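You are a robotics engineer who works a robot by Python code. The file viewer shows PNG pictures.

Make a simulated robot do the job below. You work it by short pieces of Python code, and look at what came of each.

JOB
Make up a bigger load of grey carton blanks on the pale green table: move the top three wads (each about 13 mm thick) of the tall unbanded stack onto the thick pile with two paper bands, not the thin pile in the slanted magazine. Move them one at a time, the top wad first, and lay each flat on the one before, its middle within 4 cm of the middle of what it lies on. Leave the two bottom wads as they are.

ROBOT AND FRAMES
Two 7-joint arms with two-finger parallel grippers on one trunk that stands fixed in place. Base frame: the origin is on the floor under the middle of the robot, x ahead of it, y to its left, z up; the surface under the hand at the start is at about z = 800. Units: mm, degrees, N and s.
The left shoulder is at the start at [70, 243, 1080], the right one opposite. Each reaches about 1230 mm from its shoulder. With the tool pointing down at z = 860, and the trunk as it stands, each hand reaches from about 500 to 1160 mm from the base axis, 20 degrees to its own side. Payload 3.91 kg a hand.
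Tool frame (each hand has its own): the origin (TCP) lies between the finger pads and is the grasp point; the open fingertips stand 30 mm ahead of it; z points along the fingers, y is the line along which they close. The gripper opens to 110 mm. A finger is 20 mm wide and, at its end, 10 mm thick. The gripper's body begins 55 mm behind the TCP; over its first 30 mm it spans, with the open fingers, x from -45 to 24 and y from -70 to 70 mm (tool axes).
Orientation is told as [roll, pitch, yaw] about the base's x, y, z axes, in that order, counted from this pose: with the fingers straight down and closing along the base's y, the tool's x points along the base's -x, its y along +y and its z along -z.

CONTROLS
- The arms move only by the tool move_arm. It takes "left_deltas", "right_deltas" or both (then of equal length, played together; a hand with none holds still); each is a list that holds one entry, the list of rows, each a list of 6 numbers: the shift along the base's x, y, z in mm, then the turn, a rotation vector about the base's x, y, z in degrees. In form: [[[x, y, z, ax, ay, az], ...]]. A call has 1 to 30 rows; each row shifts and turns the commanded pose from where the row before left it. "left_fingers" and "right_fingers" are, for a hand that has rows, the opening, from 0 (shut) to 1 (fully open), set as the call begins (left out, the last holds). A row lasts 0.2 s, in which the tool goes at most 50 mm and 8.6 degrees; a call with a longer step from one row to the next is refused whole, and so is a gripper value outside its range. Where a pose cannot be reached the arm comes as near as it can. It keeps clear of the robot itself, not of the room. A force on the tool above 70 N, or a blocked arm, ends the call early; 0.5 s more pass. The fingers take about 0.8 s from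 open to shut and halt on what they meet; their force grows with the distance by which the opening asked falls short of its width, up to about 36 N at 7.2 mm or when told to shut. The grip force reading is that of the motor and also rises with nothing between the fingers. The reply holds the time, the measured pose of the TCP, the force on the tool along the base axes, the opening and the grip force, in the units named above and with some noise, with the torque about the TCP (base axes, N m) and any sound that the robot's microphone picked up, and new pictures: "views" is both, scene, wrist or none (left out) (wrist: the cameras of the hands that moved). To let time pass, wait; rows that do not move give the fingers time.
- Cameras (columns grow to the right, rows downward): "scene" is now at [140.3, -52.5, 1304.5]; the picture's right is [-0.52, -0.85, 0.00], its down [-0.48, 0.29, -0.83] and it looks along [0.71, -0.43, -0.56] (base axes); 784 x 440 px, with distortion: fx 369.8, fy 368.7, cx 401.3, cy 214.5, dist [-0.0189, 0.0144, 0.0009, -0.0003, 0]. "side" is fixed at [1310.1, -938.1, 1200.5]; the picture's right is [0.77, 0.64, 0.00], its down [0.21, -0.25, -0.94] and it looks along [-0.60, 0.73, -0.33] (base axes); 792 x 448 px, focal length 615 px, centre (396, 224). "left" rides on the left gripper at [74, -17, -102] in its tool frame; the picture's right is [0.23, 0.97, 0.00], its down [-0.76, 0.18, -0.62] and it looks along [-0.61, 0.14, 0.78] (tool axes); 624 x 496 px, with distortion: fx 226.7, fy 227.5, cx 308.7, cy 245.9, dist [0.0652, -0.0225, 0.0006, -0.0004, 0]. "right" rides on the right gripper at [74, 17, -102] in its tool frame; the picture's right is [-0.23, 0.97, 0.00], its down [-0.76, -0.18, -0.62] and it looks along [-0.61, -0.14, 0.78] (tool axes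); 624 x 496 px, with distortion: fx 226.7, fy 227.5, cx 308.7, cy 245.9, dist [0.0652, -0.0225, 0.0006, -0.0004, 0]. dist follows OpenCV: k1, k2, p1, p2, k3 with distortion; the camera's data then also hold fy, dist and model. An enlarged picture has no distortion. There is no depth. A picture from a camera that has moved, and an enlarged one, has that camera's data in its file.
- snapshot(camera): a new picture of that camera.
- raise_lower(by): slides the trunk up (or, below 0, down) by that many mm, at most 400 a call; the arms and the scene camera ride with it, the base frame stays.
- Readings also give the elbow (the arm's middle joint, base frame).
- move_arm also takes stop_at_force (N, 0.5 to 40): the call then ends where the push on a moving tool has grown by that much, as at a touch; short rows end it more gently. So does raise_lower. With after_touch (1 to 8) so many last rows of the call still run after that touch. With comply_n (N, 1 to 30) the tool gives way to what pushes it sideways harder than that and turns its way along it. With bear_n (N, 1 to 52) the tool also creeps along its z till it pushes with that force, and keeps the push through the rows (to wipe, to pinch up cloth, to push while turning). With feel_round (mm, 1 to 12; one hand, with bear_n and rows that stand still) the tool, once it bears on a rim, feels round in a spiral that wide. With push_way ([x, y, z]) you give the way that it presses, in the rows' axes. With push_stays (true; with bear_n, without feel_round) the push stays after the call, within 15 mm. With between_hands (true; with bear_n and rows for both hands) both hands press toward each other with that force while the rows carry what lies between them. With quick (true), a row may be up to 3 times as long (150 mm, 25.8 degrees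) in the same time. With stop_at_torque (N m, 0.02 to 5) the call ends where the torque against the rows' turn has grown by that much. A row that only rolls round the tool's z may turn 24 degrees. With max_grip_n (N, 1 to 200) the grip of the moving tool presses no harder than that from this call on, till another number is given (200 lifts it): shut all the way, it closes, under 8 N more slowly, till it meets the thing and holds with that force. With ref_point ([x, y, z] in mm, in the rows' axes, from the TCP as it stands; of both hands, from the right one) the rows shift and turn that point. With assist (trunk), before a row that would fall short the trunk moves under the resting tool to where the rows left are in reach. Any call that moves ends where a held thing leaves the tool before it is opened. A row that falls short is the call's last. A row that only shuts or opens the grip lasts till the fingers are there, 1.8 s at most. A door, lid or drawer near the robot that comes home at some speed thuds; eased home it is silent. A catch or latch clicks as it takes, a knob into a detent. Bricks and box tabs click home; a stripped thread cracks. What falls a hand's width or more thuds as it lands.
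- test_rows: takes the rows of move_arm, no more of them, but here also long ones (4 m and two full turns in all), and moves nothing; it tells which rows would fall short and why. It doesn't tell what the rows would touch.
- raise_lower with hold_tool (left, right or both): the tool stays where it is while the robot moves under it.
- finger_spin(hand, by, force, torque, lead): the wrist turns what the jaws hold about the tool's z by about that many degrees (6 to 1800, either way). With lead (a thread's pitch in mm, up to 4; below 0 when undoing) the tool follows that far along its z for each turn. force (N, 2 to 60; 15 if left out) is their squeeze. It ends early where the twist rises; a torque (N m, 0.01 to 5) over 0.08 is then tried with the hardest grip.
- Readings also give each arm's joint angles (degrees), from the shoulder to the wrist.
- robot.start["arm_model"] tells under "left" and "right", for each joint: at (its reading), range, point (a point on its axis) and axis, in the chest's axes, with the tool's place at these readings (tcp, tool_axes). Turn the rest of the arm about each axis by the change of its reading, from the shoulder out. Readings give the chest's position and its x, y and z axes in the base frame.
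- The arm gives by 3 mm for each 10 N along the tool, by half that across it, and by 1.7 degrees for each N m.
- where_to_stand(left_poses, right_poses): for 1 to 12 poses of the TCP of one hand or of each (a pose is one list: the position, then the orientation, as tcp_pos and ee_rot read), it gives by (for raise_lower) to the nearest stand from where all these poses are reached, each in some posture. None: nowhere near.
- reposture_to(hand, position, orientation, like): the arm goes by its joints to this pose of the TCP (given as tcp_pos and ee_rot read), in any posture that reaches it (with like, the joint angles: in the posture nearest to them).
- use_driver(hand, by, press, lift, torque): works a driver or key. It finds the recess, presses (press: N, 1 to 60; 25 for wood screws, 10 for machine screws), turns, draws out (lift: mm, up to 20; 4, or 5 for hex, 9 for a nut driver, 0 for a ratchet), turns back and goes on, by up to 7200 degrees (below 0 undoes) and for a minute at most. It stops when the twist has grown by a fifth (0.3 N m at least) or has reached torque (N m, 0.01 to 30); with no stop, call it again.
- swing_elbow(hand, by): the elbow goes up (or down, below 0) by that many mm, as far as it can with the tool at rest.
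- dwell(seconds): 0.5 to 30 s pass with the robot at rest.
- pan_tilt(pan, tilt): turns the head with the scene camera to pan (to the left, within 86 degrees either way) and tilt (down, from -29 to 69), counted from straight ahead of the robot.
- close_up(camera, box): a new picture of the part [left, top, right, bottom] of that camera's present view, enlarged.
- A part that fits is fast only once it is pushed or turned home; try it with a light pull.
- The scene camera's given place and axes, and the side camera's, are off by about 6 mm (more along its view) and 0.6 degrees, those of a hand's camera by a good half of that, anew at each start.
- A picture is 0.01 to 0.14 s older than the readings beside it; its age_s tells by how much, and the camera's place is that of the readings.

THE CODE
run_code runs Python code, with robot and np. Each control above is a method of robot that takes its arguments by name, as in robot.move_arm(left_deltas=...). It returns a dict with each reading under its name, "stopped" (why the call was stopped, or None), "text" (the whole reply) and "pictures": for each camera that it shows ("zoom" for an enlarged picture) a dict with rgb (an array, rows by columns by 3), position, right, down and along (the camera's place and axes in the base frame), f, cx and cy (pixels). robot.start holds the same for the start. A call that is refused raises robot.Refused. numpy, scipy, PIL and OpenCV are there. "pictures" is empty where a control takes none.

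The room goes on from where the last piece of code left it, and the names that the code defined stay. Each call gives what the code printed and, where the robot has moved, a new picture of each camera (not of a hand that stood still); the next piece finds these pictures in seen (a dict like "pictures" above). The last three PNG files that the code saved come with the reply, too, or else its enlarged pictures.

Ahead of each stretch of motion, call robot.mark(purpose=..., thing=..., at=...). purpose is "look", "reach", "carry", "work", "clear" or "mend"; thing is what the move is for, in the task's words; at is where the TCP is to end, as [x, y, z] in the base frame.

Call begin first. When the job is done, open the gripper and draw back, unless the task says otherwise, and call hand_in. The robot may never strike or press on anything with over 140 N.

Request:
begin()

```text
The code runs in /workdir/runs/start0.
time_s: 0.0
left_tcp_pos: [680.9, 89.2, 1100.6]
left_ee_rot: [0.1, 0.1, 0.0]
left_force: [0.4, -0.3, -1.1]
left_wrist_torque: [0.01, -0.02, 0.01]
left_opening: 110.2
left_grip_force: 0.1
left_joint angles: [90.3, 35.6, -65.6, 110.5, 98.9, -112.6, 76.6]
left_elbow: [530.8, 530.8, 1099.1]
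right_tcp_pos: [618.9, -636.2, 1080.2]
right_ee_rot: [0.0, 0.0, 0.1]
right_force: [0.4, -0.6, -0.4]
right_wrist_torque: [0.01, 0.01, 0.01]
right_opening: 109.8
right_grip_force: 0.0
right_joint angles: [-5.2, 109.5, 11.1, 104.7, 109.9, -89.8, 17.6]
right_elbow: [121.3, -750.7, 1265.8]
trunk travel left (down, up): [-525.0, 415.0]
chest position: [8.5, -3.0, 1079.2]
chest axes: [[1.0, 0.0, -0.0079], [0.0, 1.0, 0.0029], [0.0079, -0.0029, 1.0]]
head pan, tilt: [-31.3, 33.7]
at 0 s; pictures: scene, right, left, side
```

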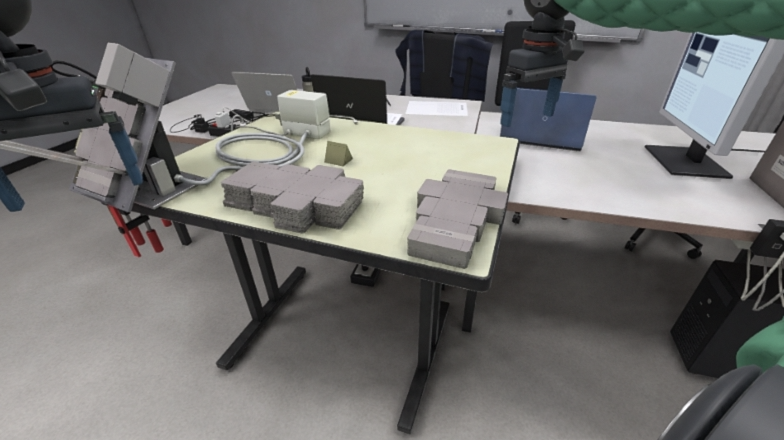

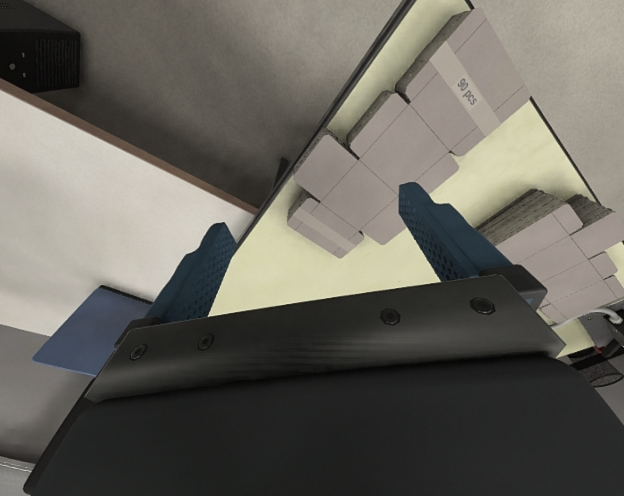

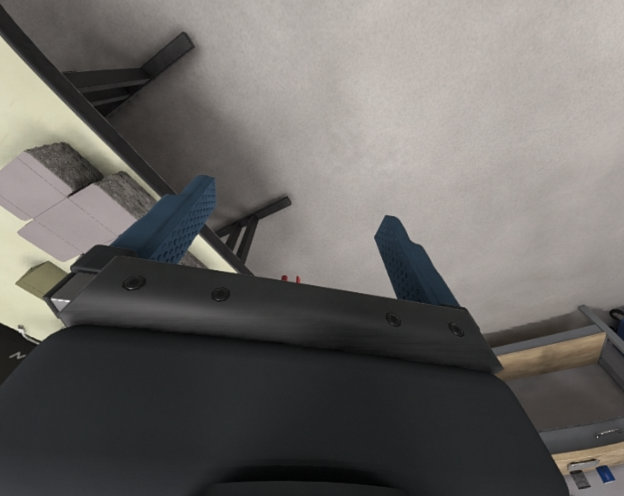

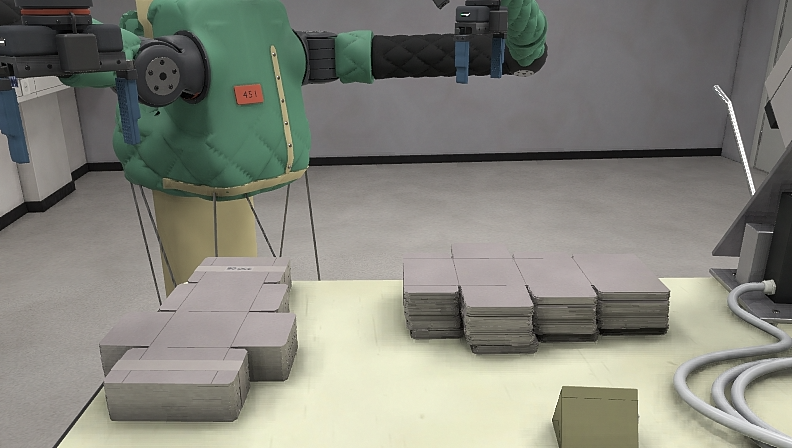

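```python
import numpy as np, cv2
from PIL import Image
print(robot.start.keys())
for k,v in robot.start['pictures'].items():
    print(k,{a:(b if a!='rgb' else b.shape) for a,b in v.items()})
print(robot.start['arm_model'])
z1=robot.close_up(camera='side',box=[390,220,690,390])
z2=robot.close_up(camera='scene',box=[210,140,380,240])
z3=robot.close_up(camera='scene',box=[370,160,550,280])
print(z1['text'])
```

```text
dict_keys(['stopped', 'text', 'time_s', 'left_tcp_pos', 'left_ee_rot', 'left_force', 'left_wrist_torque', 'left_opening', 'left_grip_force', 'left_joint angles', 'left_elbow', 'right_tcp_pos', 'right_ee_rot', 'right_force', 'right_wrist_torque', 'right_opening', 'right_grip_force', 'right_joint angles', 'right_elbow', 'trunk travel left (down, up)', 'chest position', 'chest axes', 'head pan, tilt', 'pictures', 'arm_model'])
scene {'position': array([ 140.3,  -52.5, 1304.5]), 'right': array([-0.5201, -0.8541,  0.0016]), 'down': array([-0.4802,  0.2908, -0.8276]), 'along': array([ 0.7063, -0.4312, -0.5614]), 'f': 369.8, 'cx': 401.3, 'cy': 214.5, 'fy': 368.7, 'dist': array([-0.0189,  0.0144,  0.0009, -0.0003,  0.    ]), 'model': 'radial', 'age_s': 0.021, 'rgb': (440, 784, 3)}
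right {'position': array([ 547. , -619.5, 1181.6]), 'right': array([2.274e-01, 9.737e-01, 2.000e-04]), 'down': array([ 0.7622, -0.1781,  0.6224]), 'along': array([ 0.6062, -0.1414, -0.7827]), 'f': 226.7, 'cx': 308.7, 'cy': 245.9, 'fy': 227.5, 'dist': array([ 0.0652, -0.0225,  0.0006, -0.0004,  0.    ]), 'model': 'radial', 'age_s': 0.038, 'rgb': (496, 624, 3)}
left {'position': array([ 604.4,   71. , 1201.9]), 'right': array([-0.226 ,  0.9741,  0.0016]), 'down': array([0.763, 0.176, 0.622]), 'along': array([ 0.6056,  0.1419, -0.783 ]), 'f': 226.7, 'cx': 308.7, 'cy': 245.9, 'fy': 227.5, 'dist': array([ 0.0652, -0.0225,  0.0006, -0.0004,  0.    ]), 'model': 'radial', 'age_s': 0.015, 'rgb': (496, 624, 3)}
side {'position': array([1310.1, -938.1, 1200.5]), 'right': array([0.772 , 0.6356, 0.    ]), 'down': array([ 0.2082, -0.2529, -0.9448]), 'along': array([-0.6005,  0.7294, -0.3276]), 'f': 615.4, 'cx': 396.0, 'cy': 224.0, 'age_s': 0.064, 'rgb': (448, 792, 3)}
{'left': {'at': [90.31, 35.6, -65.65, 110.46, 98.92, -112.61, 76.65], 'range': [[-66.0, 170.0], [-23.0, 147.0], [-147.0, 147.0], [2.0, 144.0], [-164.0, 164.0], [-115.0, 115.0], [-172.0, 172.0]], 'point': [[61.4, 159.0, 0.8], [61.4, 245.7, 0.5], [193.3, 340.1, 2.0], [520.6, 533.0, 21.1], [588.8, 400.4, 89.5], [659.2, 96.2, 222.5], [660.0, 95.9, 167.5]], 'axis': [[0.0, -1.0, 0.0029], [-0.0134, 0.0029, 0.9999], [-0.8131, -0.5821, -0.0092], [0.2522, -0.338, -0.9067], [-0.2074, 0.8964, -0.3918], [-0.9729, -0.231, -0.0135], [-0.015, 0.0046, 0.9999]], 'slides': [False, False, False, False, False, False, False], 'tcp': [662.1, 95.3, 32.5], 'tool_axes': [[-0.9999, 0.0, -0.015], [0.0, 1.0, -0.0046], [0.015, -0.0046, -0.9999]]}, 'right': {'at': [-5.24, 109.48, 11.08, 104.73, 109.87, -89.83, 17.56], 'range': [[-66.0, 170.0], [-23.0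, 147.0], [-147.0, 147.0], [2.0, 144.0], [-164.0, 164.0], [-115.0, 115.0], [-172.0, 172.0]], 'point': [[61.4, -152.7, 1.7], [61.4, -239.3, 1.9], [65.9, -392.1, 56.3], [113.3, -746.3, 186.8], [276.0, -731.3, 201.4], [599.6, -628.9, 204.8], [600.4, -629.2, 149.8]], 'axis': [[0.0, -1.0, 0.0029], [-0.9965, 0.0003, 0.0834], [0.0278, -0.9418, 0.3351], [-0.1143, 0.3301, 0.937], [0.9534, 0.3017, 0.01], [0.3016, -0.9534, 0.0099], [0.0155, -0.0055, -0.9999]], 'slides': [False, False, False, False, False, False, False], 'tcp': [602.5, -629.9, 14.8], 'tool_axes': [[-0.9999, 0.0, -0.0155], [0.0001, 1.0, -0.0055], [0.0155, -0.0055, -0.9999]]}}
2.64 times; it has an f, cx and cy of its own
at 0 s; pictures: 002_zoom.png, 003_zoom.png, 004_zoom.png
```

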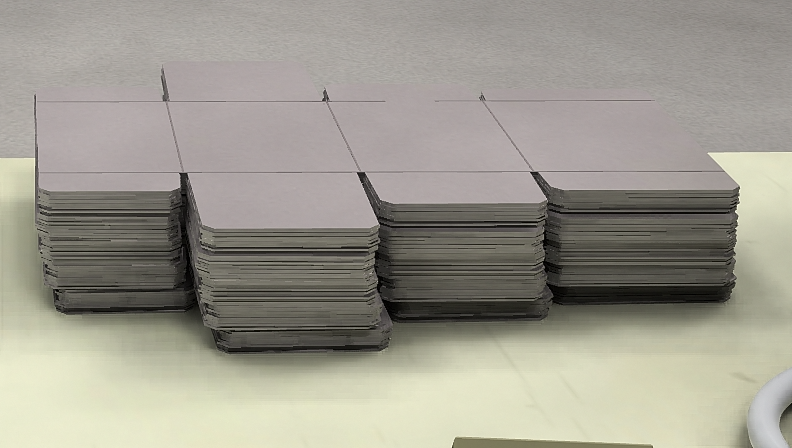

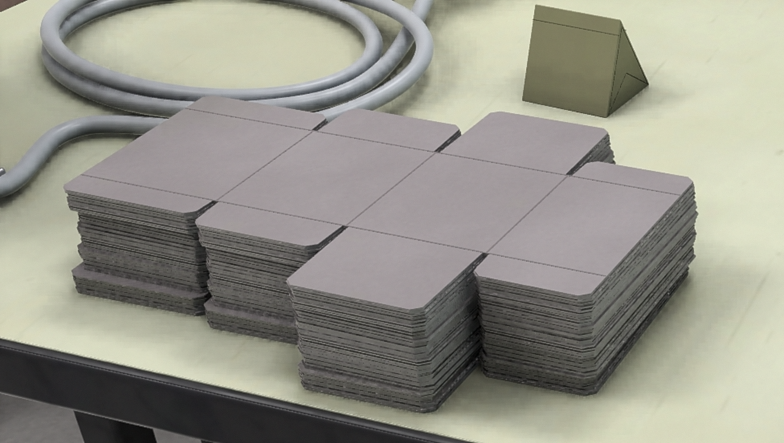

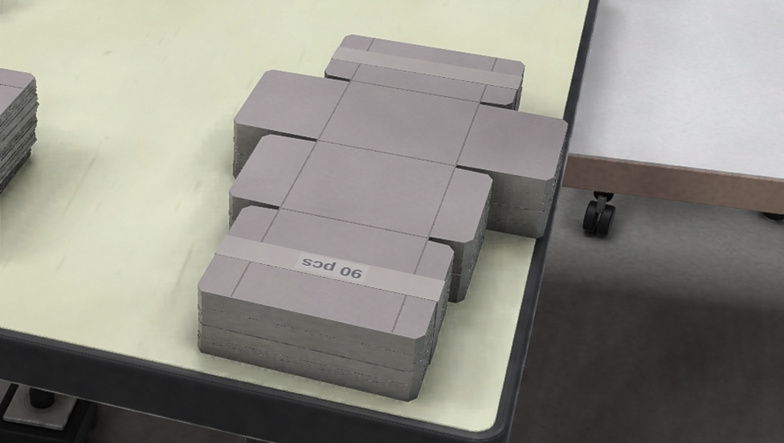

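```python
def ray(p,u,v):
    if 'dist' in p and p.get('dist') is not None and np.any(p['dist']):
        K=np.array([[p['f'],0,p['cx']],[0,p.get('fy',p['f']),p['cy']],[0,0,1.]])
        x,y=cv2.undistortPoints(np.array([[[u,v]]],float),K,np.array(p['dist'],float))[0,0]
    else:
        x=(u-p['cx'])/p['f']; y=(v-p['cy'])/p.get('fy',p['f'])
    d=np.array(p['along'])+x*np.array(p['right'])+y*np.array(p['down'])
    return np.array(p['position'],float),d/np.linalg.norm(d)
def onz(p,u,v,z):
    o,d=ray(p,u,v); return o+d*(z-o[2])/d[2]
def tri(*obs):
    A=np.zeros((3,3));b=np.zeros(3);R=[]
    for p,u,v in obs:
        o,d=ray(p,u,v);M=np.eye(3)-np.outer(d,d);A+=M;b+=M@o;R.append((o,M))
    X=np.linalg.solve(A,b)
    return X,[round(float(np.linalg.norm(M@(X-o))),1) for o,M in R]
def proj(p,X):
    X=np.atleast_2d(np.array(X,float))-np.array(p['position'])
    c=np.stack([X@np.array(p['right']),X@np.array(p['down']),X@np.array(p['along'])],1)
    K=np.array([[p['f'],0,p['cx']],[0,p.get('fy',p['f']),p['cy']],[0,0,1.]])
    d=np.array(p['dist'],float) if p.get('dist') is not None else np.zeros(5)
    return cv2.projectPoints(c,np.zeros(3),np.zeros(3),K,d)[0][:,0]
np.set_printoptions(precision=1,suppress=True)
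Z1=z1['pictures']['zoom'];Z2=z2['pictures']['zoom'];Z3=z3['pictures']['zoom']
print({a:(b if a!='rgb' else b.shape) for a,b in Z2.items()})
# crease crossings
pairs=[((182,173),(570,176)),((361,172),(438,152)),((533,171),(316,130)),((167,101),(487,254)),((326,101),(346,227)),((483,100),(218,202))]
for a,b in pairs:
    print(tri((Z1,*a),(Z2,*b)))
z4=robot.close_up(camera='side',box=[80,240,330,430])
z5=robot.close_up(camera='right',box=[270,0,540,270])
z6=robot.close_up(camera='left',box=[0,120,200,280])
```

```text
{'position': array([ 140.3,  -52.5, 1304.5]), 'right': array([-0.5, -0.9,  0. ]), 'down': array([-0.5,  0.3, -0.8]), 'along': array([ 0.7, -0.4, -0.6]), 'f': 1626.8, 'cx': 861.4, 'cy': 330.6, 'age_s': 0.021, 'rgb': (443, 784, 3)}
(array([ 912.2, -330.2,  864.9]), [2.0, 2.0])
(array([ 979.9, -276.4,  865.2]), [3.0, 3.0])
(array([1044.8, -224.2,  865.4]), [3.7, 3.7])
(array([ 855.3, -260.2,  865.8]), [2.0, 2.0])
(array([ 921.8, -206.1,  865.5]), [2.5, 2.5])
(array([ 987.3, -154.2,  865.4]), [3.8, 3.8])
at 0 s; pictures: 005_zoom.png, 006_zoom.png, 007_zoom.png
```

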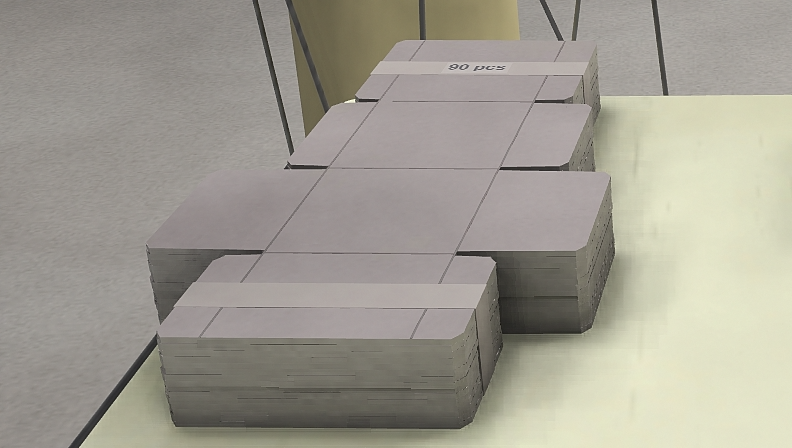

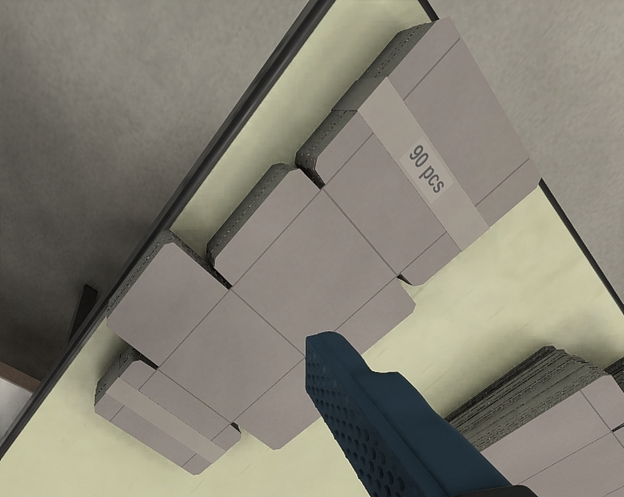

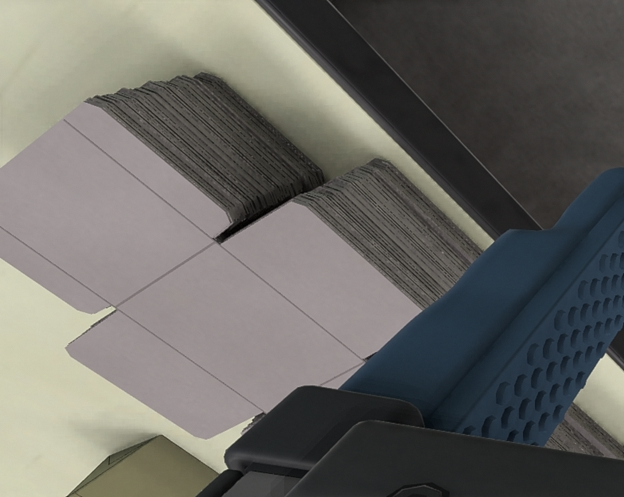

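```python
Z4=z4['pictures']['zoom'];Z5=z5['pictures']['zoom'];Z6=z6['pictures']['zoom']
for a,b,c in [((264,251),(480,103),(158,368)),((456,253),(349,81),(235,424)),((330,167),(456,166),(230,289)),((499,169),(317,140),(306,356)),((381,100),(428,238),(323,188)),((534,102),(279,208),(399,276))]:
    print(tri((Z4,*a),(Z3,*b)),tri((Z4,*a),(Z3,*b),(Z5,*c)))
def ortho(p,c,ang,z,W=420,H=300,s=2.5):
    a=np.radians(ang);eu=np.array([np.cos(a),np.sin(a),0]);ev=np.array([-np.sin(a),np.cos(a),0])
    us=(np.arange(int(W*s))/s-W/2);vs=(H/2-np.arange(int(H*s))/s)
    U,V=np.meshgrid(us,vs)
    X=np.array([c[0],c[1],z])+U[...,None]*eu+V[...,None]*ev
    q=proj(p,X.reshape(-1,3)).reshape(U.shape+(2,)).astype(np.float32)
    im=cv2.remap(np.ascontiguousarray(p['rgb']),q[...,0],q[...,1],cv2.INTER_CUBIC)
    for u in range(-200,201,20):
        x=int((u+W/2)*s)
        cv2.line(im,(x,0),(x,8),(255,0,0),1);cv2.putText(im,str(u),(x-12,20),0,0.35,(255,0,0),1)
    for v in range(-140,141,20):
        y=int((H/2-v)*s)
        cv2.line(im,(0,y),(8,y),(255,0,0),1);cv2.putText(im,str(v),(10,y+4),0,0.35,(255,0,0),1)
    return im
Image.fromarray(ortho(Z2,(950,-241),38.7,865.4)).save('o1.png')
Image.fromarray(ortho(Z1,(950,-241),38.7,865.4)).save('o2.png')
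```

```text
(array([ 712.7, -644.9,  845. ]), [1.7, 1.7]) (array([ 716.7, -644.2,  846.6]), [4.0, 3.6, 6.0])
(array([ 783.2, -587.5,  844.5]), [1.3, 1.3]) (array([ 787.5, -586.6,  847.4]), [4.5, 4.5, 7.9])
(array([ 660.1, -577.3,  845.6]), [1.3, 1.3]) (array([ 664.1, -577.3,  846.9]), [3.4, 3.4, 5.3])
(array([ 730.3, -521.2,  845.3]), [1.3, 1.3]) (array([ 733.7, -521. ,  847.2]), [3.5, 3.2, 5.5])
(array([ 608.4, -511.4,  846.3]), [1.6, 1.6]) (array([ 612. , -511.1,  847.4]), [3.7, 2.9, 5.2])
(array([ 678.4, -455.4,  845.9]), [1.6, 1.6]) (array([ 682.1, -455.2,  847.8]), [4.1, 3.4, 6.1])
at 0 s; pictures: o1.png, o2.png
```

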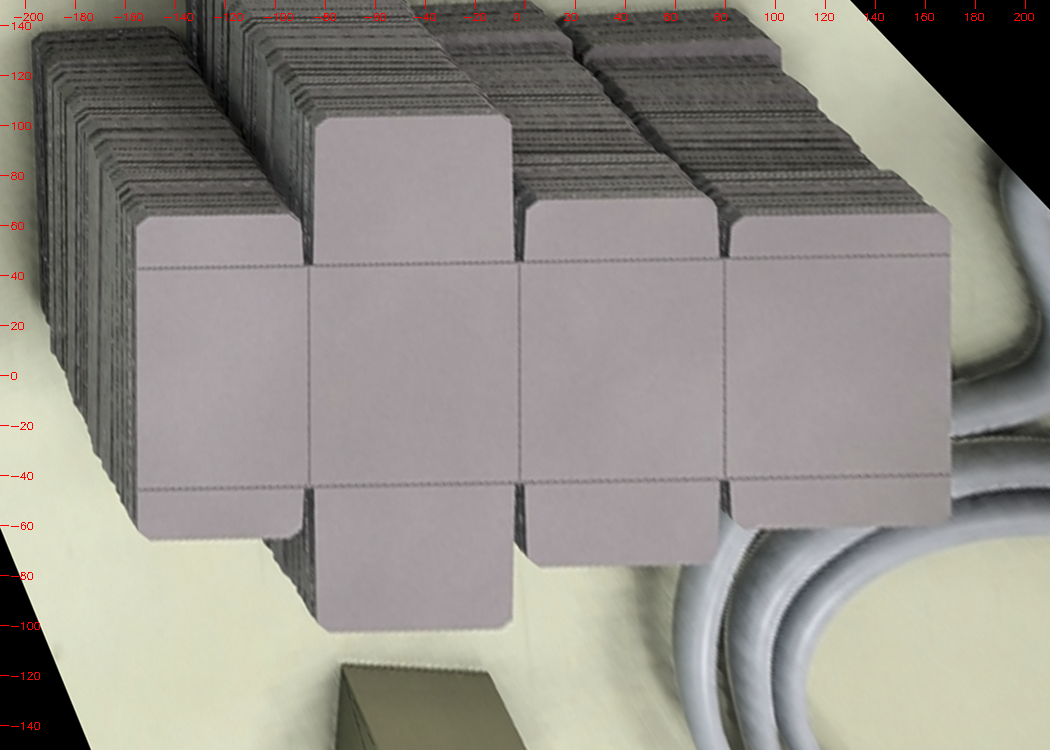

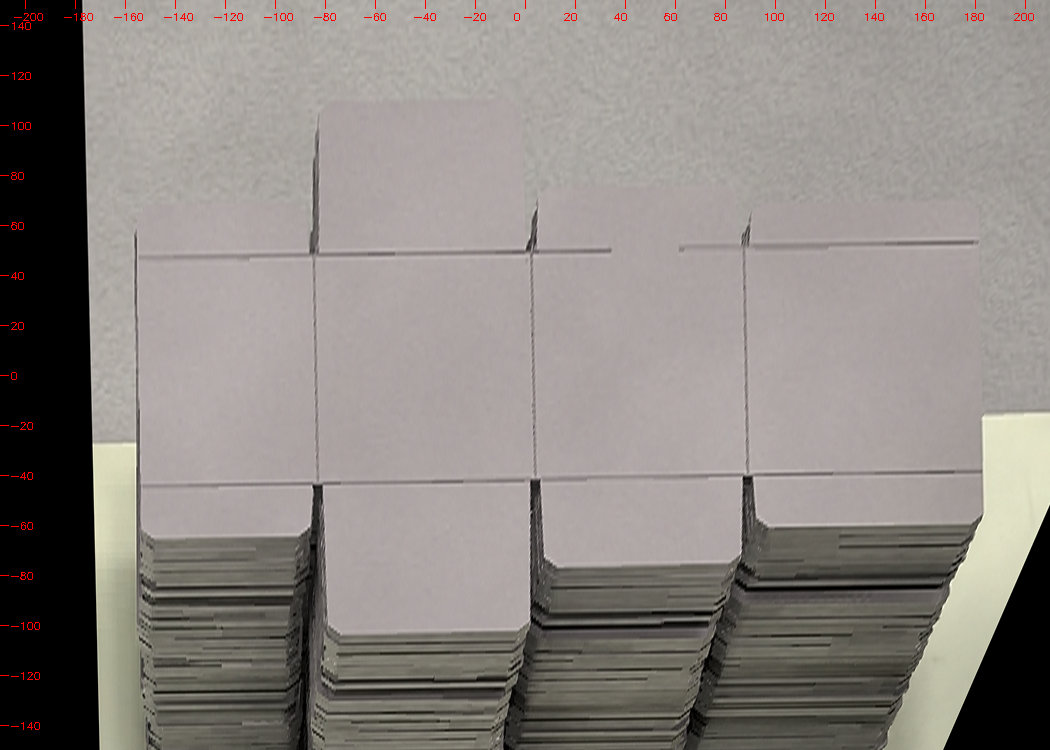

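```python
from scipy.spatial.transform import Rotation as Rot
from scipy.interpolate import PchipInterpolator
last=robot.start
def rows_through(p0,y0,wps,vmax=42,wmax=7.5,n=None):
    # wps: list of (pos,yaw); smooth eased path, returns rows
    P=np.array([list(p0)+[y0]]+[list(p)+[y] for p,y in wps],float)
    d=np.maximum(np.linalg.norm(np.diff(P[:,:3],axis=0),axis=1)/vmax,np.abs(np.diff(P[:,3]))/wmax)
    s=np.r_[0,np.cumsum(d)]
    f=PchipInterpolator(s,P) if len(P)>2 else (lambda t:P[0]+np.outer(t/s[-1],P[1]-P[0]))
    N=n or max(2,int(np.ceil(s[-1])))
    while True:
        t=(np.arange(N)+.5)/N; w=np.minimum(1,np.minimum(t,1-t)/0.25)*0.85+0.15
        tt=np.r_[0,np.cumsum(w)];tt=tt/tt[-1]*s[-1]
        Q=f(tt);D=np.diff(Q,axis=0)
        if np.linalg.norm(D[:,:3],axis=1).max()<=vmax and np.abs(D[:,3]).max()<=wmax: break
        N+=1
    return [[float(a[0]),float(a[1]),float(a[2]),0.,0.,float(a[3])] for a in D]
G=np.array([864.5,-203.6,935.])
r1=rows_through(last['right_tcp_pos'],0.1,[(G,-50.9)])
print(len(r1))
print(robot.test_rows(right_deltas=[r1+[[0,0,-50,0,0,0],[0,0,30,0,0,0],[-208,-432,0,0,0,89.5],[0,0,-35,0,0,0]]])['text'])
a=robot.close_up(camera='side',box=[0,60,160,170])
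b=robot.close_up(camera='scene',box=[255,170,375,238])
c=robot.close_up(camera='side',box=[440,275,572,360])
```

```text
16
every row is in reach
at 0 s; pictures: scene, side, 009_zoom.png, 010_zoom.png, 011_zoom.png
```

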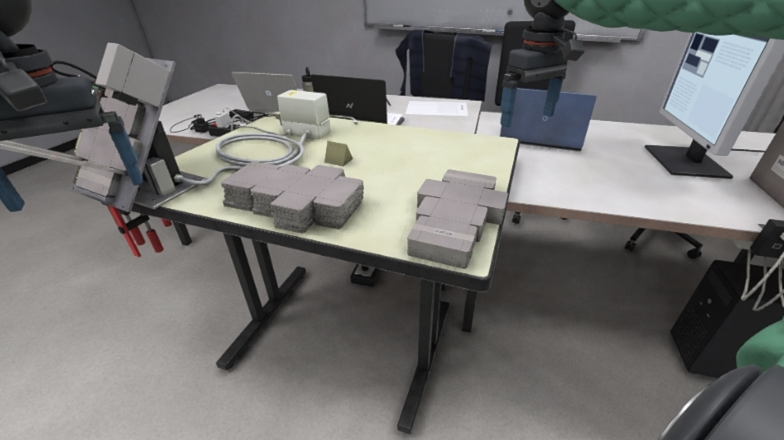

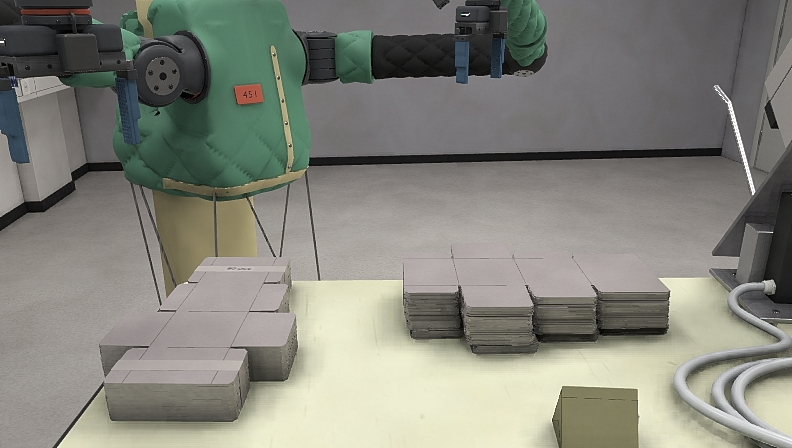

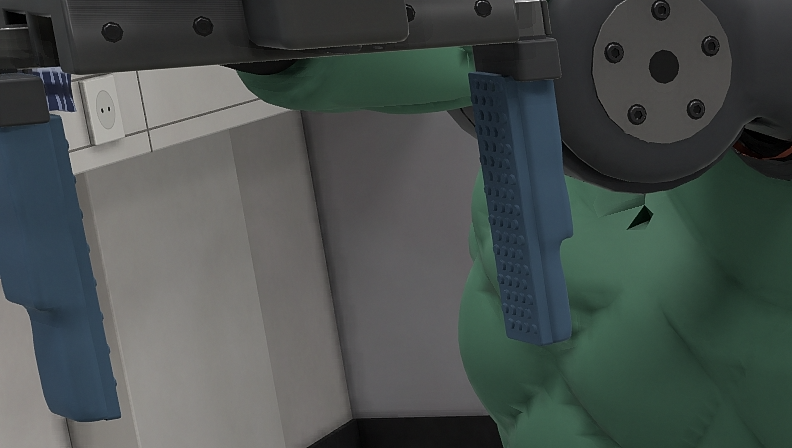

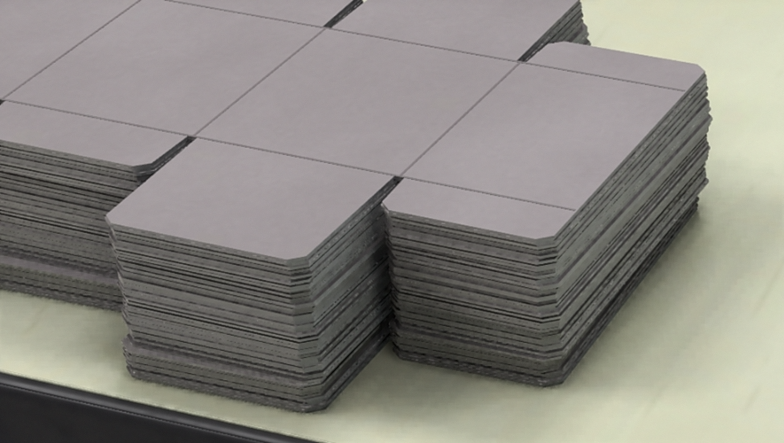

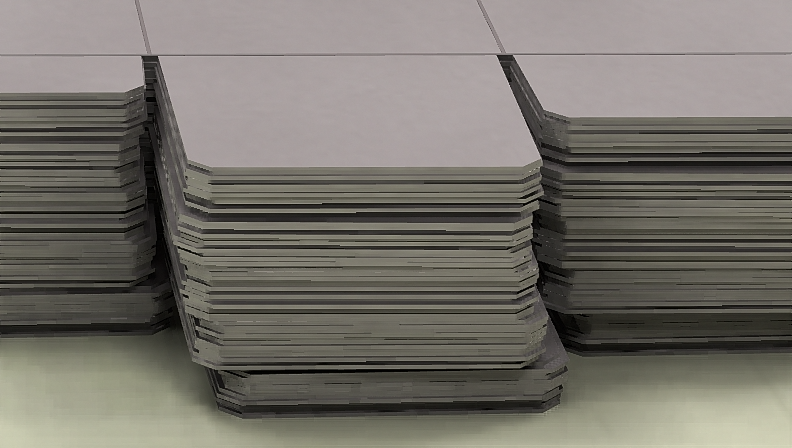

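```python
G=np.array([864.5,-203.6,915.])
r1=rows_through(last['right_tcp_pos'],0.1,[(G+[-25,-40,55],-46),(G,-50.9)])
robot.mark(purpose='reach',thing='top wad of the tall unbanded stack',at=G.tolist())
last=robot.move_arm(right_deltas=[r1],right_fingers=1.0)
print(len(r1),last['text'])
h1=robot.close_up(camera='right',box=[170,90,470,330])['pictures']['zoom']
s1=robot.close_up(camera='scene',box=[245,140,375,235])['pictures']['zoom']
d1=robot.close_up(camera='side',box=[410,195,560,280])['pictures']['zoom']
```

```text
19 time_s: 5.0
left_tcp_pos: [681.1, 89.7, 1100.6]
left_ee_rot: [0.1, 0.1, 0.0]
left_force: [0.1, -0.1, -0.6]
left_wrist_torque: [0.02, 0.01, -0.05]
left_opening: 110.2
left_grip_force: 0.1
left_joint angles: [90.6, 35.3, -65.6, 110.6, 99.1, -112.8, 77.1]
left_elbow: [529.8, 531.2, 1099.9]
right_tcp_pos: [864.1, -202.9, 916.9]
right_ee_rot: [0.0, 0.1, -50.8]
right_force: [-0.4, -0.3, 1.0]
right_wrist_torque: [0.02, 0.0, 0.0]
right_opening: 109.8
right_grip_force: 0.0
right_joint angles: [-63.4, 146.0, 53.8, 90.8, 112.5, -70.2, 96.8]
right_elbow: [496.4, -519.0, 1267.1]
right joints allow a turn about the tool's z of: [70.0, -270.0]
trunk travel left (down, up): [-525.0, 415.0]
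chest position: [12.0, -0.7, 1077.9]
chest axes: [[0.9999, 0.0, -0.0106], [0.0, 1.0, 0.0004], [0.0106, -0.0004, 0.9999]]
head pan, tilt: [-31.3, 33.7]
at 5 s; pictures: scene, right, side, 014_zoom.png, 015_zoom.png, 016_zoom.png
```

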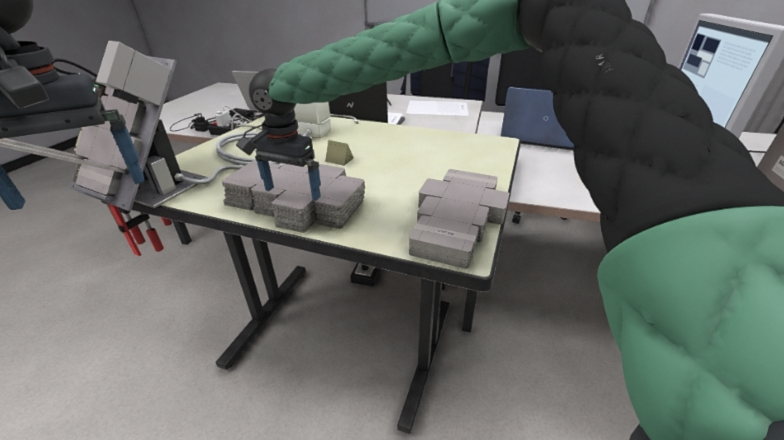

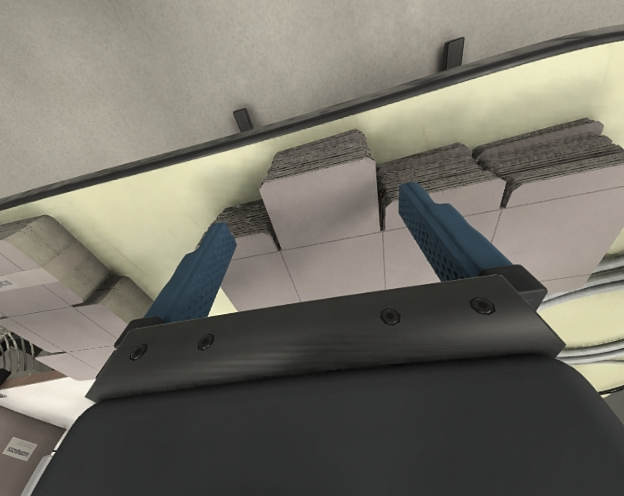

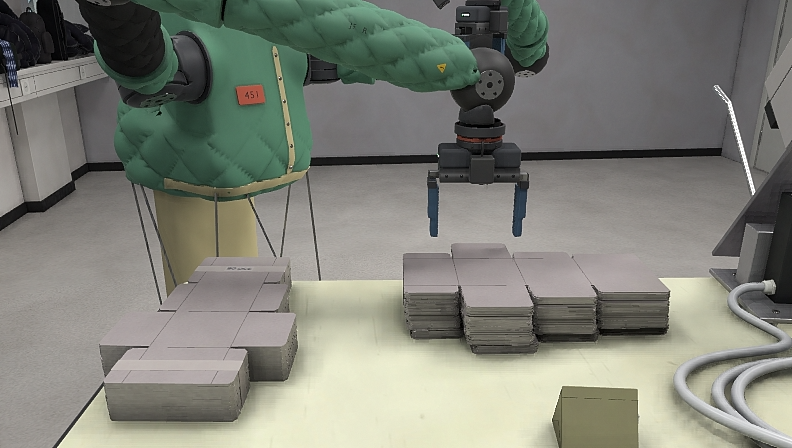

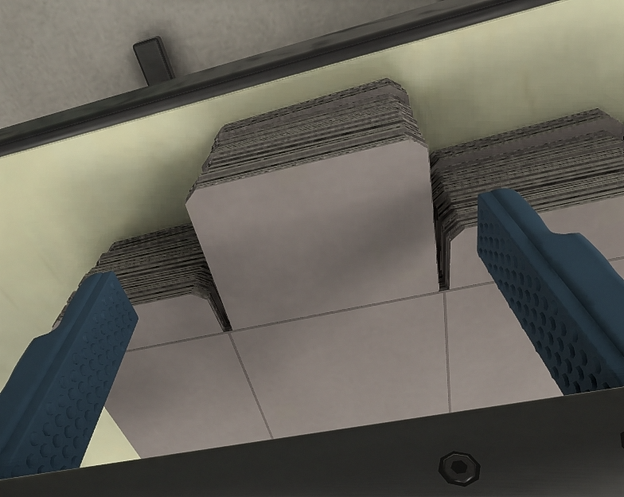

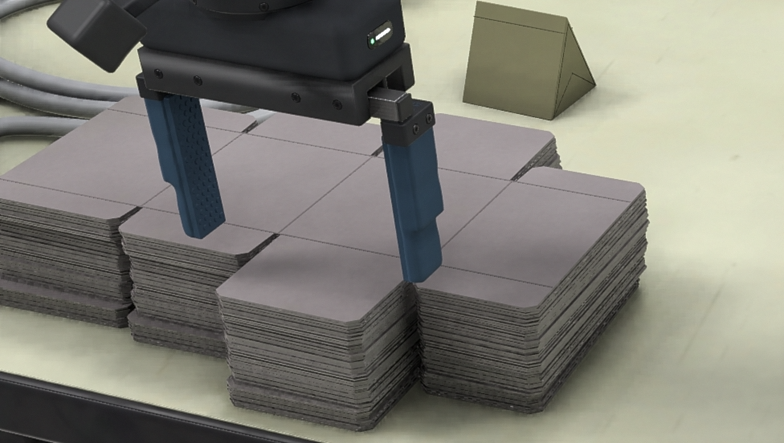

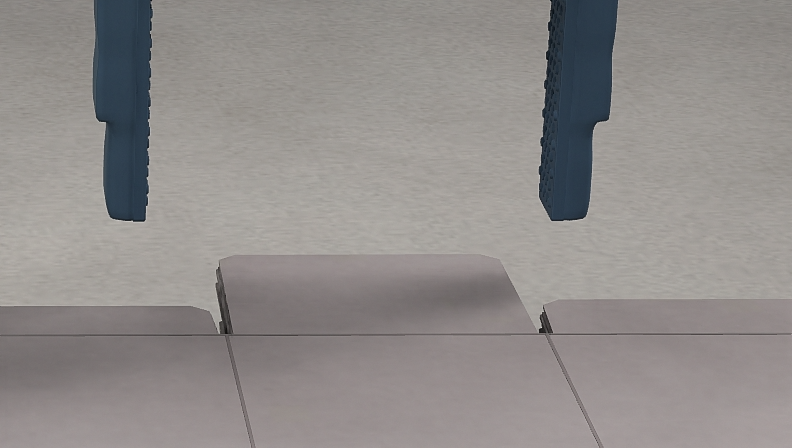

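```python
def toolR(r): return Rot.from_euler('xyz',r,degrees=True).as_matrix()@np.diag([-1.,1,-1])
def tp(st,v): return np.array(st['right_tcp_pos'])+toolR(st['right_ee_rot'])@np.array(v,float)
C={n:tp(last,v) for n,v in dict(mP=(10,-55,30),mM=(-10,-55,30),pP=(10,55,30),pM=(-10,55,30)).items()}
for nm,p in [('h',h1),('s',s1),('d',d1)]:
    print(nm,{n:proj(p,X)[0] for n,X in C.items()})
print(tri((h1,231,331),(s1,440,282),(d1,228,335)),tri((h1,444,292),(s1,276,236),(d1,546,334)))
print(tri((h1,115,273),(s1,404,279)),C['mP'])
print(tri((h1,478,195),(s1,200,238),(d1,540,199)),C['pP'])
print(tri((h1,477,252),(s1,225,222),(d1,552,220)),C['pM'])
print(tri((h1,138,319),(d1,146,220)),C['mM'])
def crop(p,box,k=4):
    im=Image.fromarray(p['rgb']).crop(box);return im.resize((im.width*k,im.height*k),Image.BICUBIC)
ha=robot.close_up(camera='right',box=[200,195,304,278])['pictures']['zoom']
hb=robot.close_up(camera='right',box=[340,160,444,243])['pictures']['zoom']
```

```text
h {'mP': array([109.2, 258. ]), 'mM': array([136. , 307.1]), 'pP': array([465.6, 181.2]), 'pM': array([466. , 241.9])}
s {'mP': array([386.3, 279.1]), 'mM': array([409. , 257.9]), 'pP': array([184.1, 237.4]), 'pM': array([209.7, 217.7])}
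d {'mP': array([167.7, 202.7]), 'mM': array([172.4, 227.6]), 'pP': array([557.3, 203.3]), 'pM': array([570.2, 228.2])}
(array([ 859.2, -262.9,  860.6]), [7.5, 10.1, 7.3]) (array([ 926. , -205.2,  865.8]), [6.0, 5.0, 3.0])
(array([ 817.7, -238.4,  882.5]), [0.3, 0.3]) [ 815.1 -229.9  886.9]
(array([ 900.2, -164.7,  888.2]), [5.7, 4.0, 2.8]) [ 900.4 -160.3  886.9]
(array([ 911.7, -179.2,  888.1]), [5.9, 4.9, 2.8]) [ 913.  -175.8  886.9]
(array([ 826.8, -251. ,  888.9]), [3.6, 3.6]) [ 827.8 -245.4  886.9]
at 5 s; pictures: 018_zoom.png, 019_zoom.png
```

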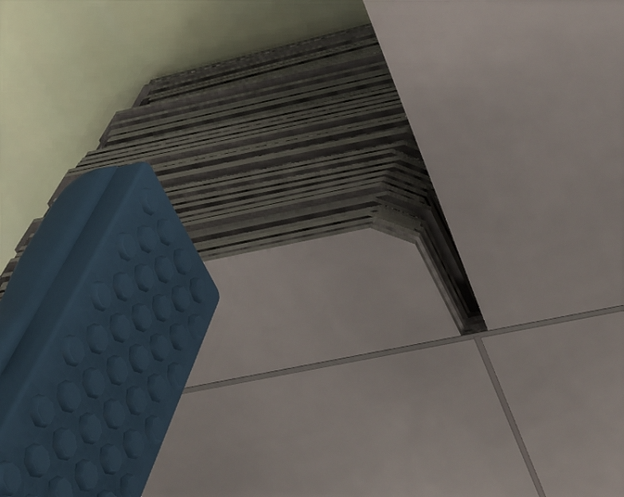

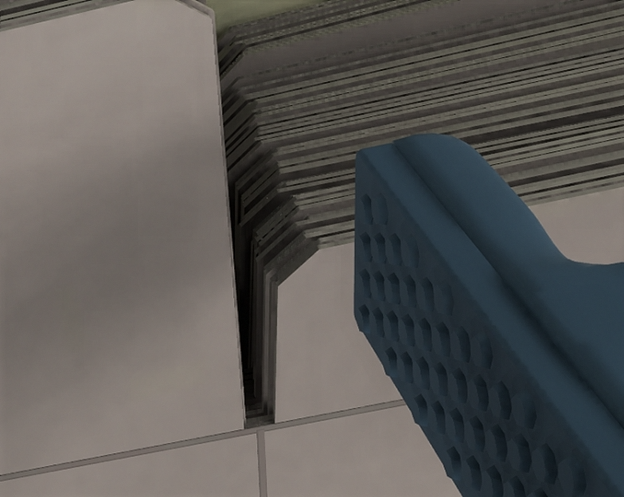

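```python
from scipy.optimize import least_squares
def corr(p,e):
    q=dict(p);B=np.stack([p['right'],p['down'],p['along']],1).astype(float)
    q['position']=np.array(p['position'])+B@e[:3]
    B2=B@Rot.from_rotvec(np.radians(e[3:])).as_matrix()
    q['right'],q['down'],q['along']=B2.T
    return q
st1=last
fing={n:tp(st1,v) for n,v in dict(mP=(10,-56,30),mM=(-10,-56,30),pP=(10,56,30),pM=(-10,56,30)).items()}
obs=[]
def add(cam,p,d):
    for n,uv in d.items(): obs.append((cam,p,n,np.array(uv,float)))
add('h',ha,dict(mP=(149,164),mM=(219,297),A=(476,336)))
add('h',hb,dict(pP=(357,152),pM=(355,318),B=(260,428)))
add('s',s1,dict(mP=(404,279),pP=(200,238),pM=(225,222),B=(276,236),E=(381,155),D=(513,181),Cc=(140,208)))
add('d',d1,dict(mM=(146,220),pM=(552,220),pP=(540,199),A=(228,335),B=(546,334)))
add('d',Z1,dict(D=(182,173),E=(361,172),F=(533,171),A=(167,101),B=(326,101),Cc=(483,100)))
add('s',Z2,dict(D=(570,176),E=(438,152),F=(316,130),A=(487,254),B=(346,227),Cc=(218,202)))
add('d',Z4,dict(a=(264,251),b=(456,253),c=(330,167),d=(499,169),e=(381,100),f=(534,102)))
add('s',Z3,dict(a=(480,103),b=(349,81),c=(456,166),d=(317,140),e=(428,238),f=(279,208)))
add('h',Z5,dict(a=(158,368),b=(235,424),c=(230,289),e=(323,188),f=(399,276)))
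def blank(x,y,z,ang,w1,w2,h):
    a=np.radians(ang);eu=np.array([np.cos(a),np.sin(a),0]);ev=np.array([-np.sin(a),np.cos(a),0]);o=np.array([x,y,z])
    return [o+u*eu+v*ev for v in(h/2,-h/2) for u in(-w1/2,w1/2,w1/2+w2)]
def model(x):
    P=dict(fing)
    P.update(zip(['A','B','Cc','D','E','F'],blank(*x[18:22],*x[26:29])))
    P.update(zip(['a','c','e','b','d','f'],blank(*x[22:26],*x[26:29])))
    return P
def res(x):
    P=model(x);E=dict(h=x[0:6],s=x[6:12],d=x[12:18]);r=[]
    for cam,p,n,uv in obs:
        sig=1.5+ (0.5*p['f']/np.linalg.norm(P[n]-p['position']))
        r+=list((proj(corr(p,E[cam]),P[n])[0]-uv)/sig)
    r+=list(x[0:6]/np.array([2,2,3,.3,.3,.3]));r+=list(x[6:12]/np.array([4,4,7,.5,.5,.5]));r+=list(x[12:18]/np.array([4,4,7,.5,.5,.5]))
    return np.array(r)
x0=np.r_[np.zeros(18),917,-268,865,39,721,-583,845,128,86,84,90]
sol=least_squares(res,x0);x=sol.x
sd=np.sqrt(np.diag(np.linalg.inv(sol.jac.T@sol.jac)))
np.set_printoptions(precision=2)
print(x[:18].reshape(3,6));print(x[18:]);print(sd[18:]);print(np.sqrt(np.mean(sol.fun**2)),np.abs(sol.fun).max())
E=dict(h=x[0:6],s=x[6:12],d=x[12:18])
def uv(P,o=x[18:22]):
    a=np.radians(o[3]);d=np.array(P)-o[:3];return np.array([d[0]*np.cos(a)+d[1]*np.sin(a),-d[0]*np.sin(a)+d[1]*np.cos(a),d[2]])
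print('tcp',uv(st1['right_tcp_pos']))
H1=corr(h1,E['h']);HB=corr(hb,E['h']);HA=corr(ha,E['h'])
for p,q in [(HB,(318,248)),(HB,(278,283)),(HA,(375,227)),(H1,(186,204)),(H1,(197,189)),(H1,(413,141)),(H1,(429,149))]: print(uv(onz(p,*q,x[20])))
Image.fromarray(ortho(corr(seen['right'],E['h']),x[18:20],x[21],x[20],s=2.5)).save('o1.png')
```

```text
[[-1.89 -3.23  0.69  0.25 -0.12  0.05]
 [ 0.58  2.47 -8.41  0.23 -0.39  0.03]
 [ 2.9   2.23  3.01  0.01  0.21  0.06]]
[ 923.12 -263.81  864.83   39.18  727.21 -580.3   844.84  128.37   85.88
   84.27   91.33]
[0.56 0.55 0.53 0.32 1.19 1.14 1.26 0.29 0.56 0.67 0.61]
0.5276579744111992 2.592920202391545
tcp [-7.27 84.5  52.07]
[50.99 71.13  0.  ]
[46.14 67.37  0.  ]
[-50.54  66.6    0.  ]
[-39.87 101.84   0.  ]
[-34.44 105.97   0.  ]
[ 35.85 105.25   0.  ]
[ 40.52 101.62   0.  ]
at 5 s; pictures: o1.png
```

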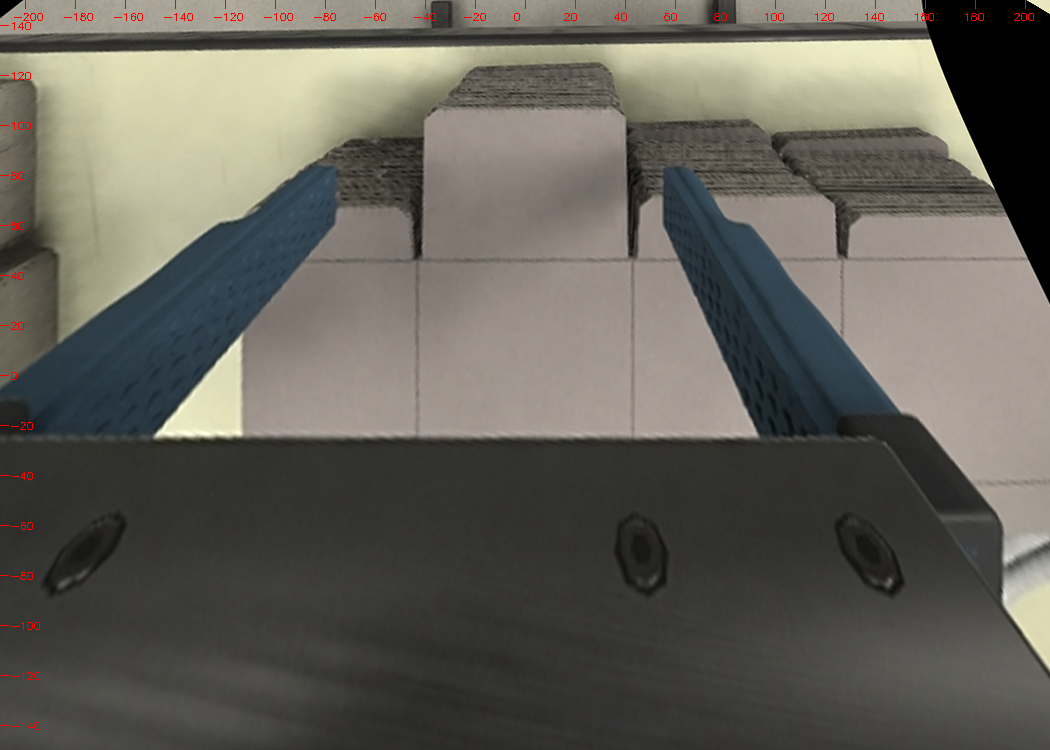

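```python
a=np.radians(39.2);eu=np.array([np.cos(a),np.sin(a),0]);ev=np.array([-np.sin(a),np.cos(a),0]);ez=np.array([0,0,1.])
def R6(v,y=0): return [float(v[0]),float(v[1]),float(v[2]),0.,0.,float(y)]
rows=[R6(4*eu-7*ez),R6(3.5*eu-10*ez),R6(-9*ez),R6(-6.4*ez)]
robot.mark(purpose='reach',thing='top wad of the tall unbanded stack',at=(np.array(last['right_tcp_pos'])+7.5*eu-32.4*ez).tolist())
last=robot.move_arm(right_deltas=[rows],right_fingers=0.92,stop_at_force=6)
def brief(s): print({k:s[k] for k in ['stopped','time_s','right_tcp_pos','right_ee_rot','right_force','right_wrist_torque','right_opening','right_grip_force']}, [l for l in s['text'].split('\n') if 'sound' in l or 'heard' in l])
brief(last);print(uv(last['right_tcp_pos']))
h2=robot.close_up(camera='right',box=[200,140,440,330])['pictures']['zoom']
s2=robot.close_up(camera='scene',box=[250,170,350,232])['pictures']['zoom']
```

```text
{'stopped': None, 'time_s': 6.3, 'right_tcp_pos': [868.4, -199.0, 901.9], 'right_ee_rot': [0.0, 0.2, -50.8], 'right_force': [-0.5, 0.6, 0.1], 'right_wrist_torque': [-0.01, 0.0, 0.02], 'right_opening': 101.3, 'right_grip_force': 0.0} []
[-1.47 84.81 37.07]
at 6 s; pictures: scene, right, side, 021_zoom.png, 022_zoom.png
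```

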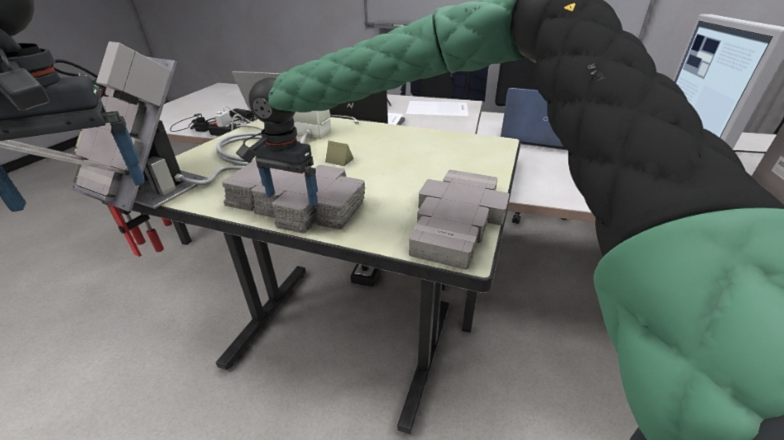

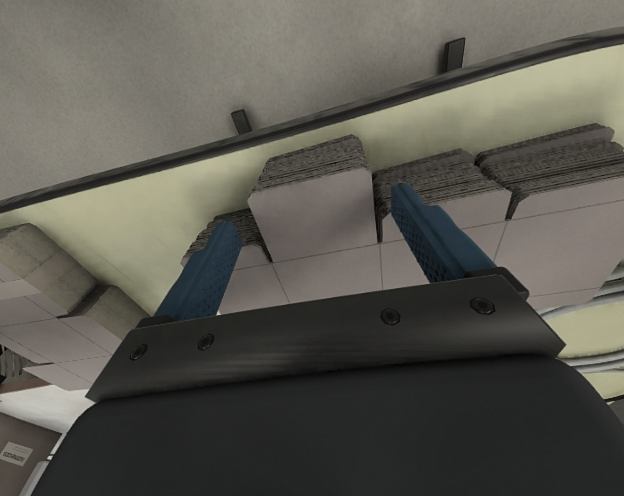

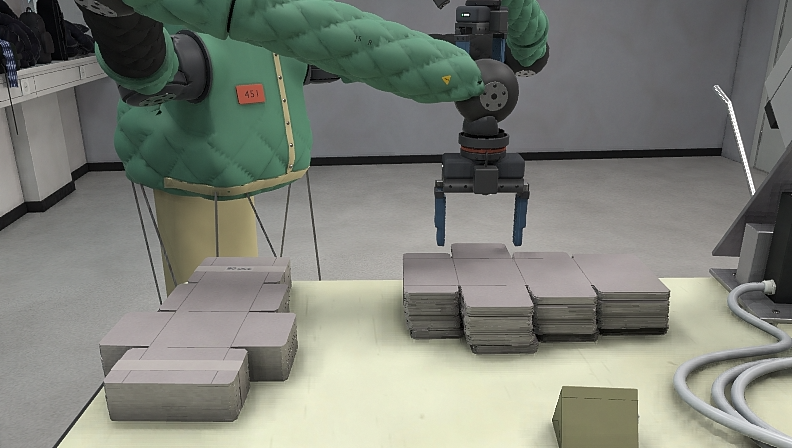

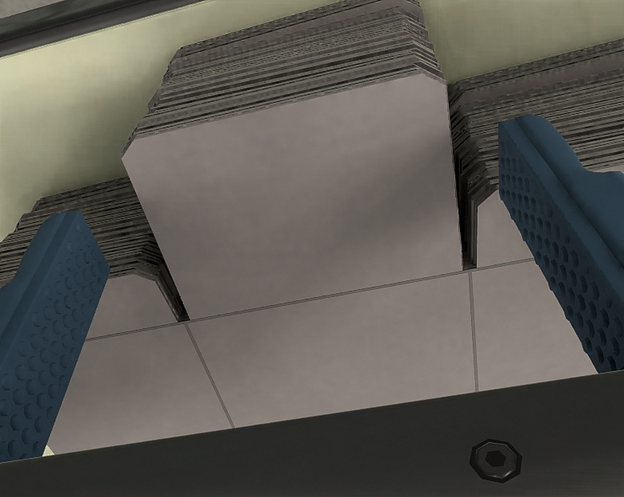

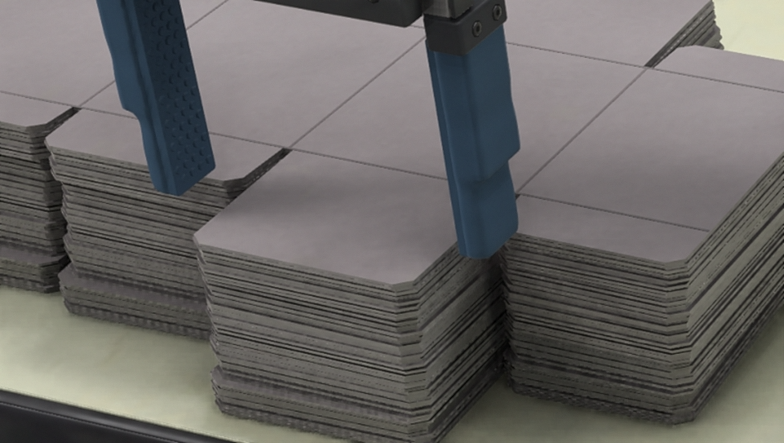

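```python
print(last['text'])
print(robot.test_rows(right_deltas=[[R6(-9*ez),R6(-8.6*ez)]])['text'])
print(robot.test_rows(right_deltas=[[R6(-9*ez),R6(-8.6*ez),R6(30*ez),[-208,-432,0,0,0,89.2],R6(-50*ez)]])['text'])
```

```text
time_s: 6.3
left_tcp_pos: [681.3, 89.7, 1100.6]
left_ee_rot: [0.1, 0.1, 0.0]
left_force: [0.3, 0.5, -0.5]
left_wrist_torque: [-0.01, -0.02, 0.03]
left_opening: 110.2
left_grip_force: 0.1
left_joint angles: [90.4, 35.4, -65.7, 110.7, 99.0, -112.7, 77.1]
left_elbow: [528.5, 527.8, 1098.7]
right_tcp_pos: [868.4, -199.0, 901.9]
right_ee_rot: [0.0, 0.2, -50.8]
right_force: [-0.5, 0.6, 0.1]
right_wrist_torque: [-0.01, 0.0, 0.02]
right_opening: 101.3
right_grip_force: 0.0
right_joint angles: [-65.5, 146.1, 55.0, 90.1, 111.0, -70.2, 97.2]
right_elbow: [503.5, -517.5, 1257.7]
right hand out of reach, approached as far as the arm can: row 3 (row 3: joint 1, 2 at its end (1 is at the shoulder); short by 10.0 mm and 0.0 degrees)
right joints allow a turn about the tool's z of: [70.0, -260.0]
trunk travel left (down, up): [-525.0, 415.0]
chest position: [11.3, 0.4, 1081.5]
chest axes: [[0.9999, 0.0, -0.0108], [0.0, 1.0, 0.0004], [0.0108, -0.0004, 0.9999]]
head pan, tilt: [-31.3, 33.7]
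right hand would fall short: row 2 (row 2: joint 1, 2 at its end (1 is at the shoulder); short by 10.0 mm and 0.0 degrees; another posture of the arm reaches the last pose; with assist the robot looks for a place from which the rows are in reach)
right hand would fall short: row 2 (row 2: joint 1, 2 at its end (1 is at the shoulder); short by 10.0 mm and 0.0 degrees; another posture of the arm reaches the last pose; with assist the robot looks for a place from which the rows are in reach)
at 6 s; pictures: scene, side
```

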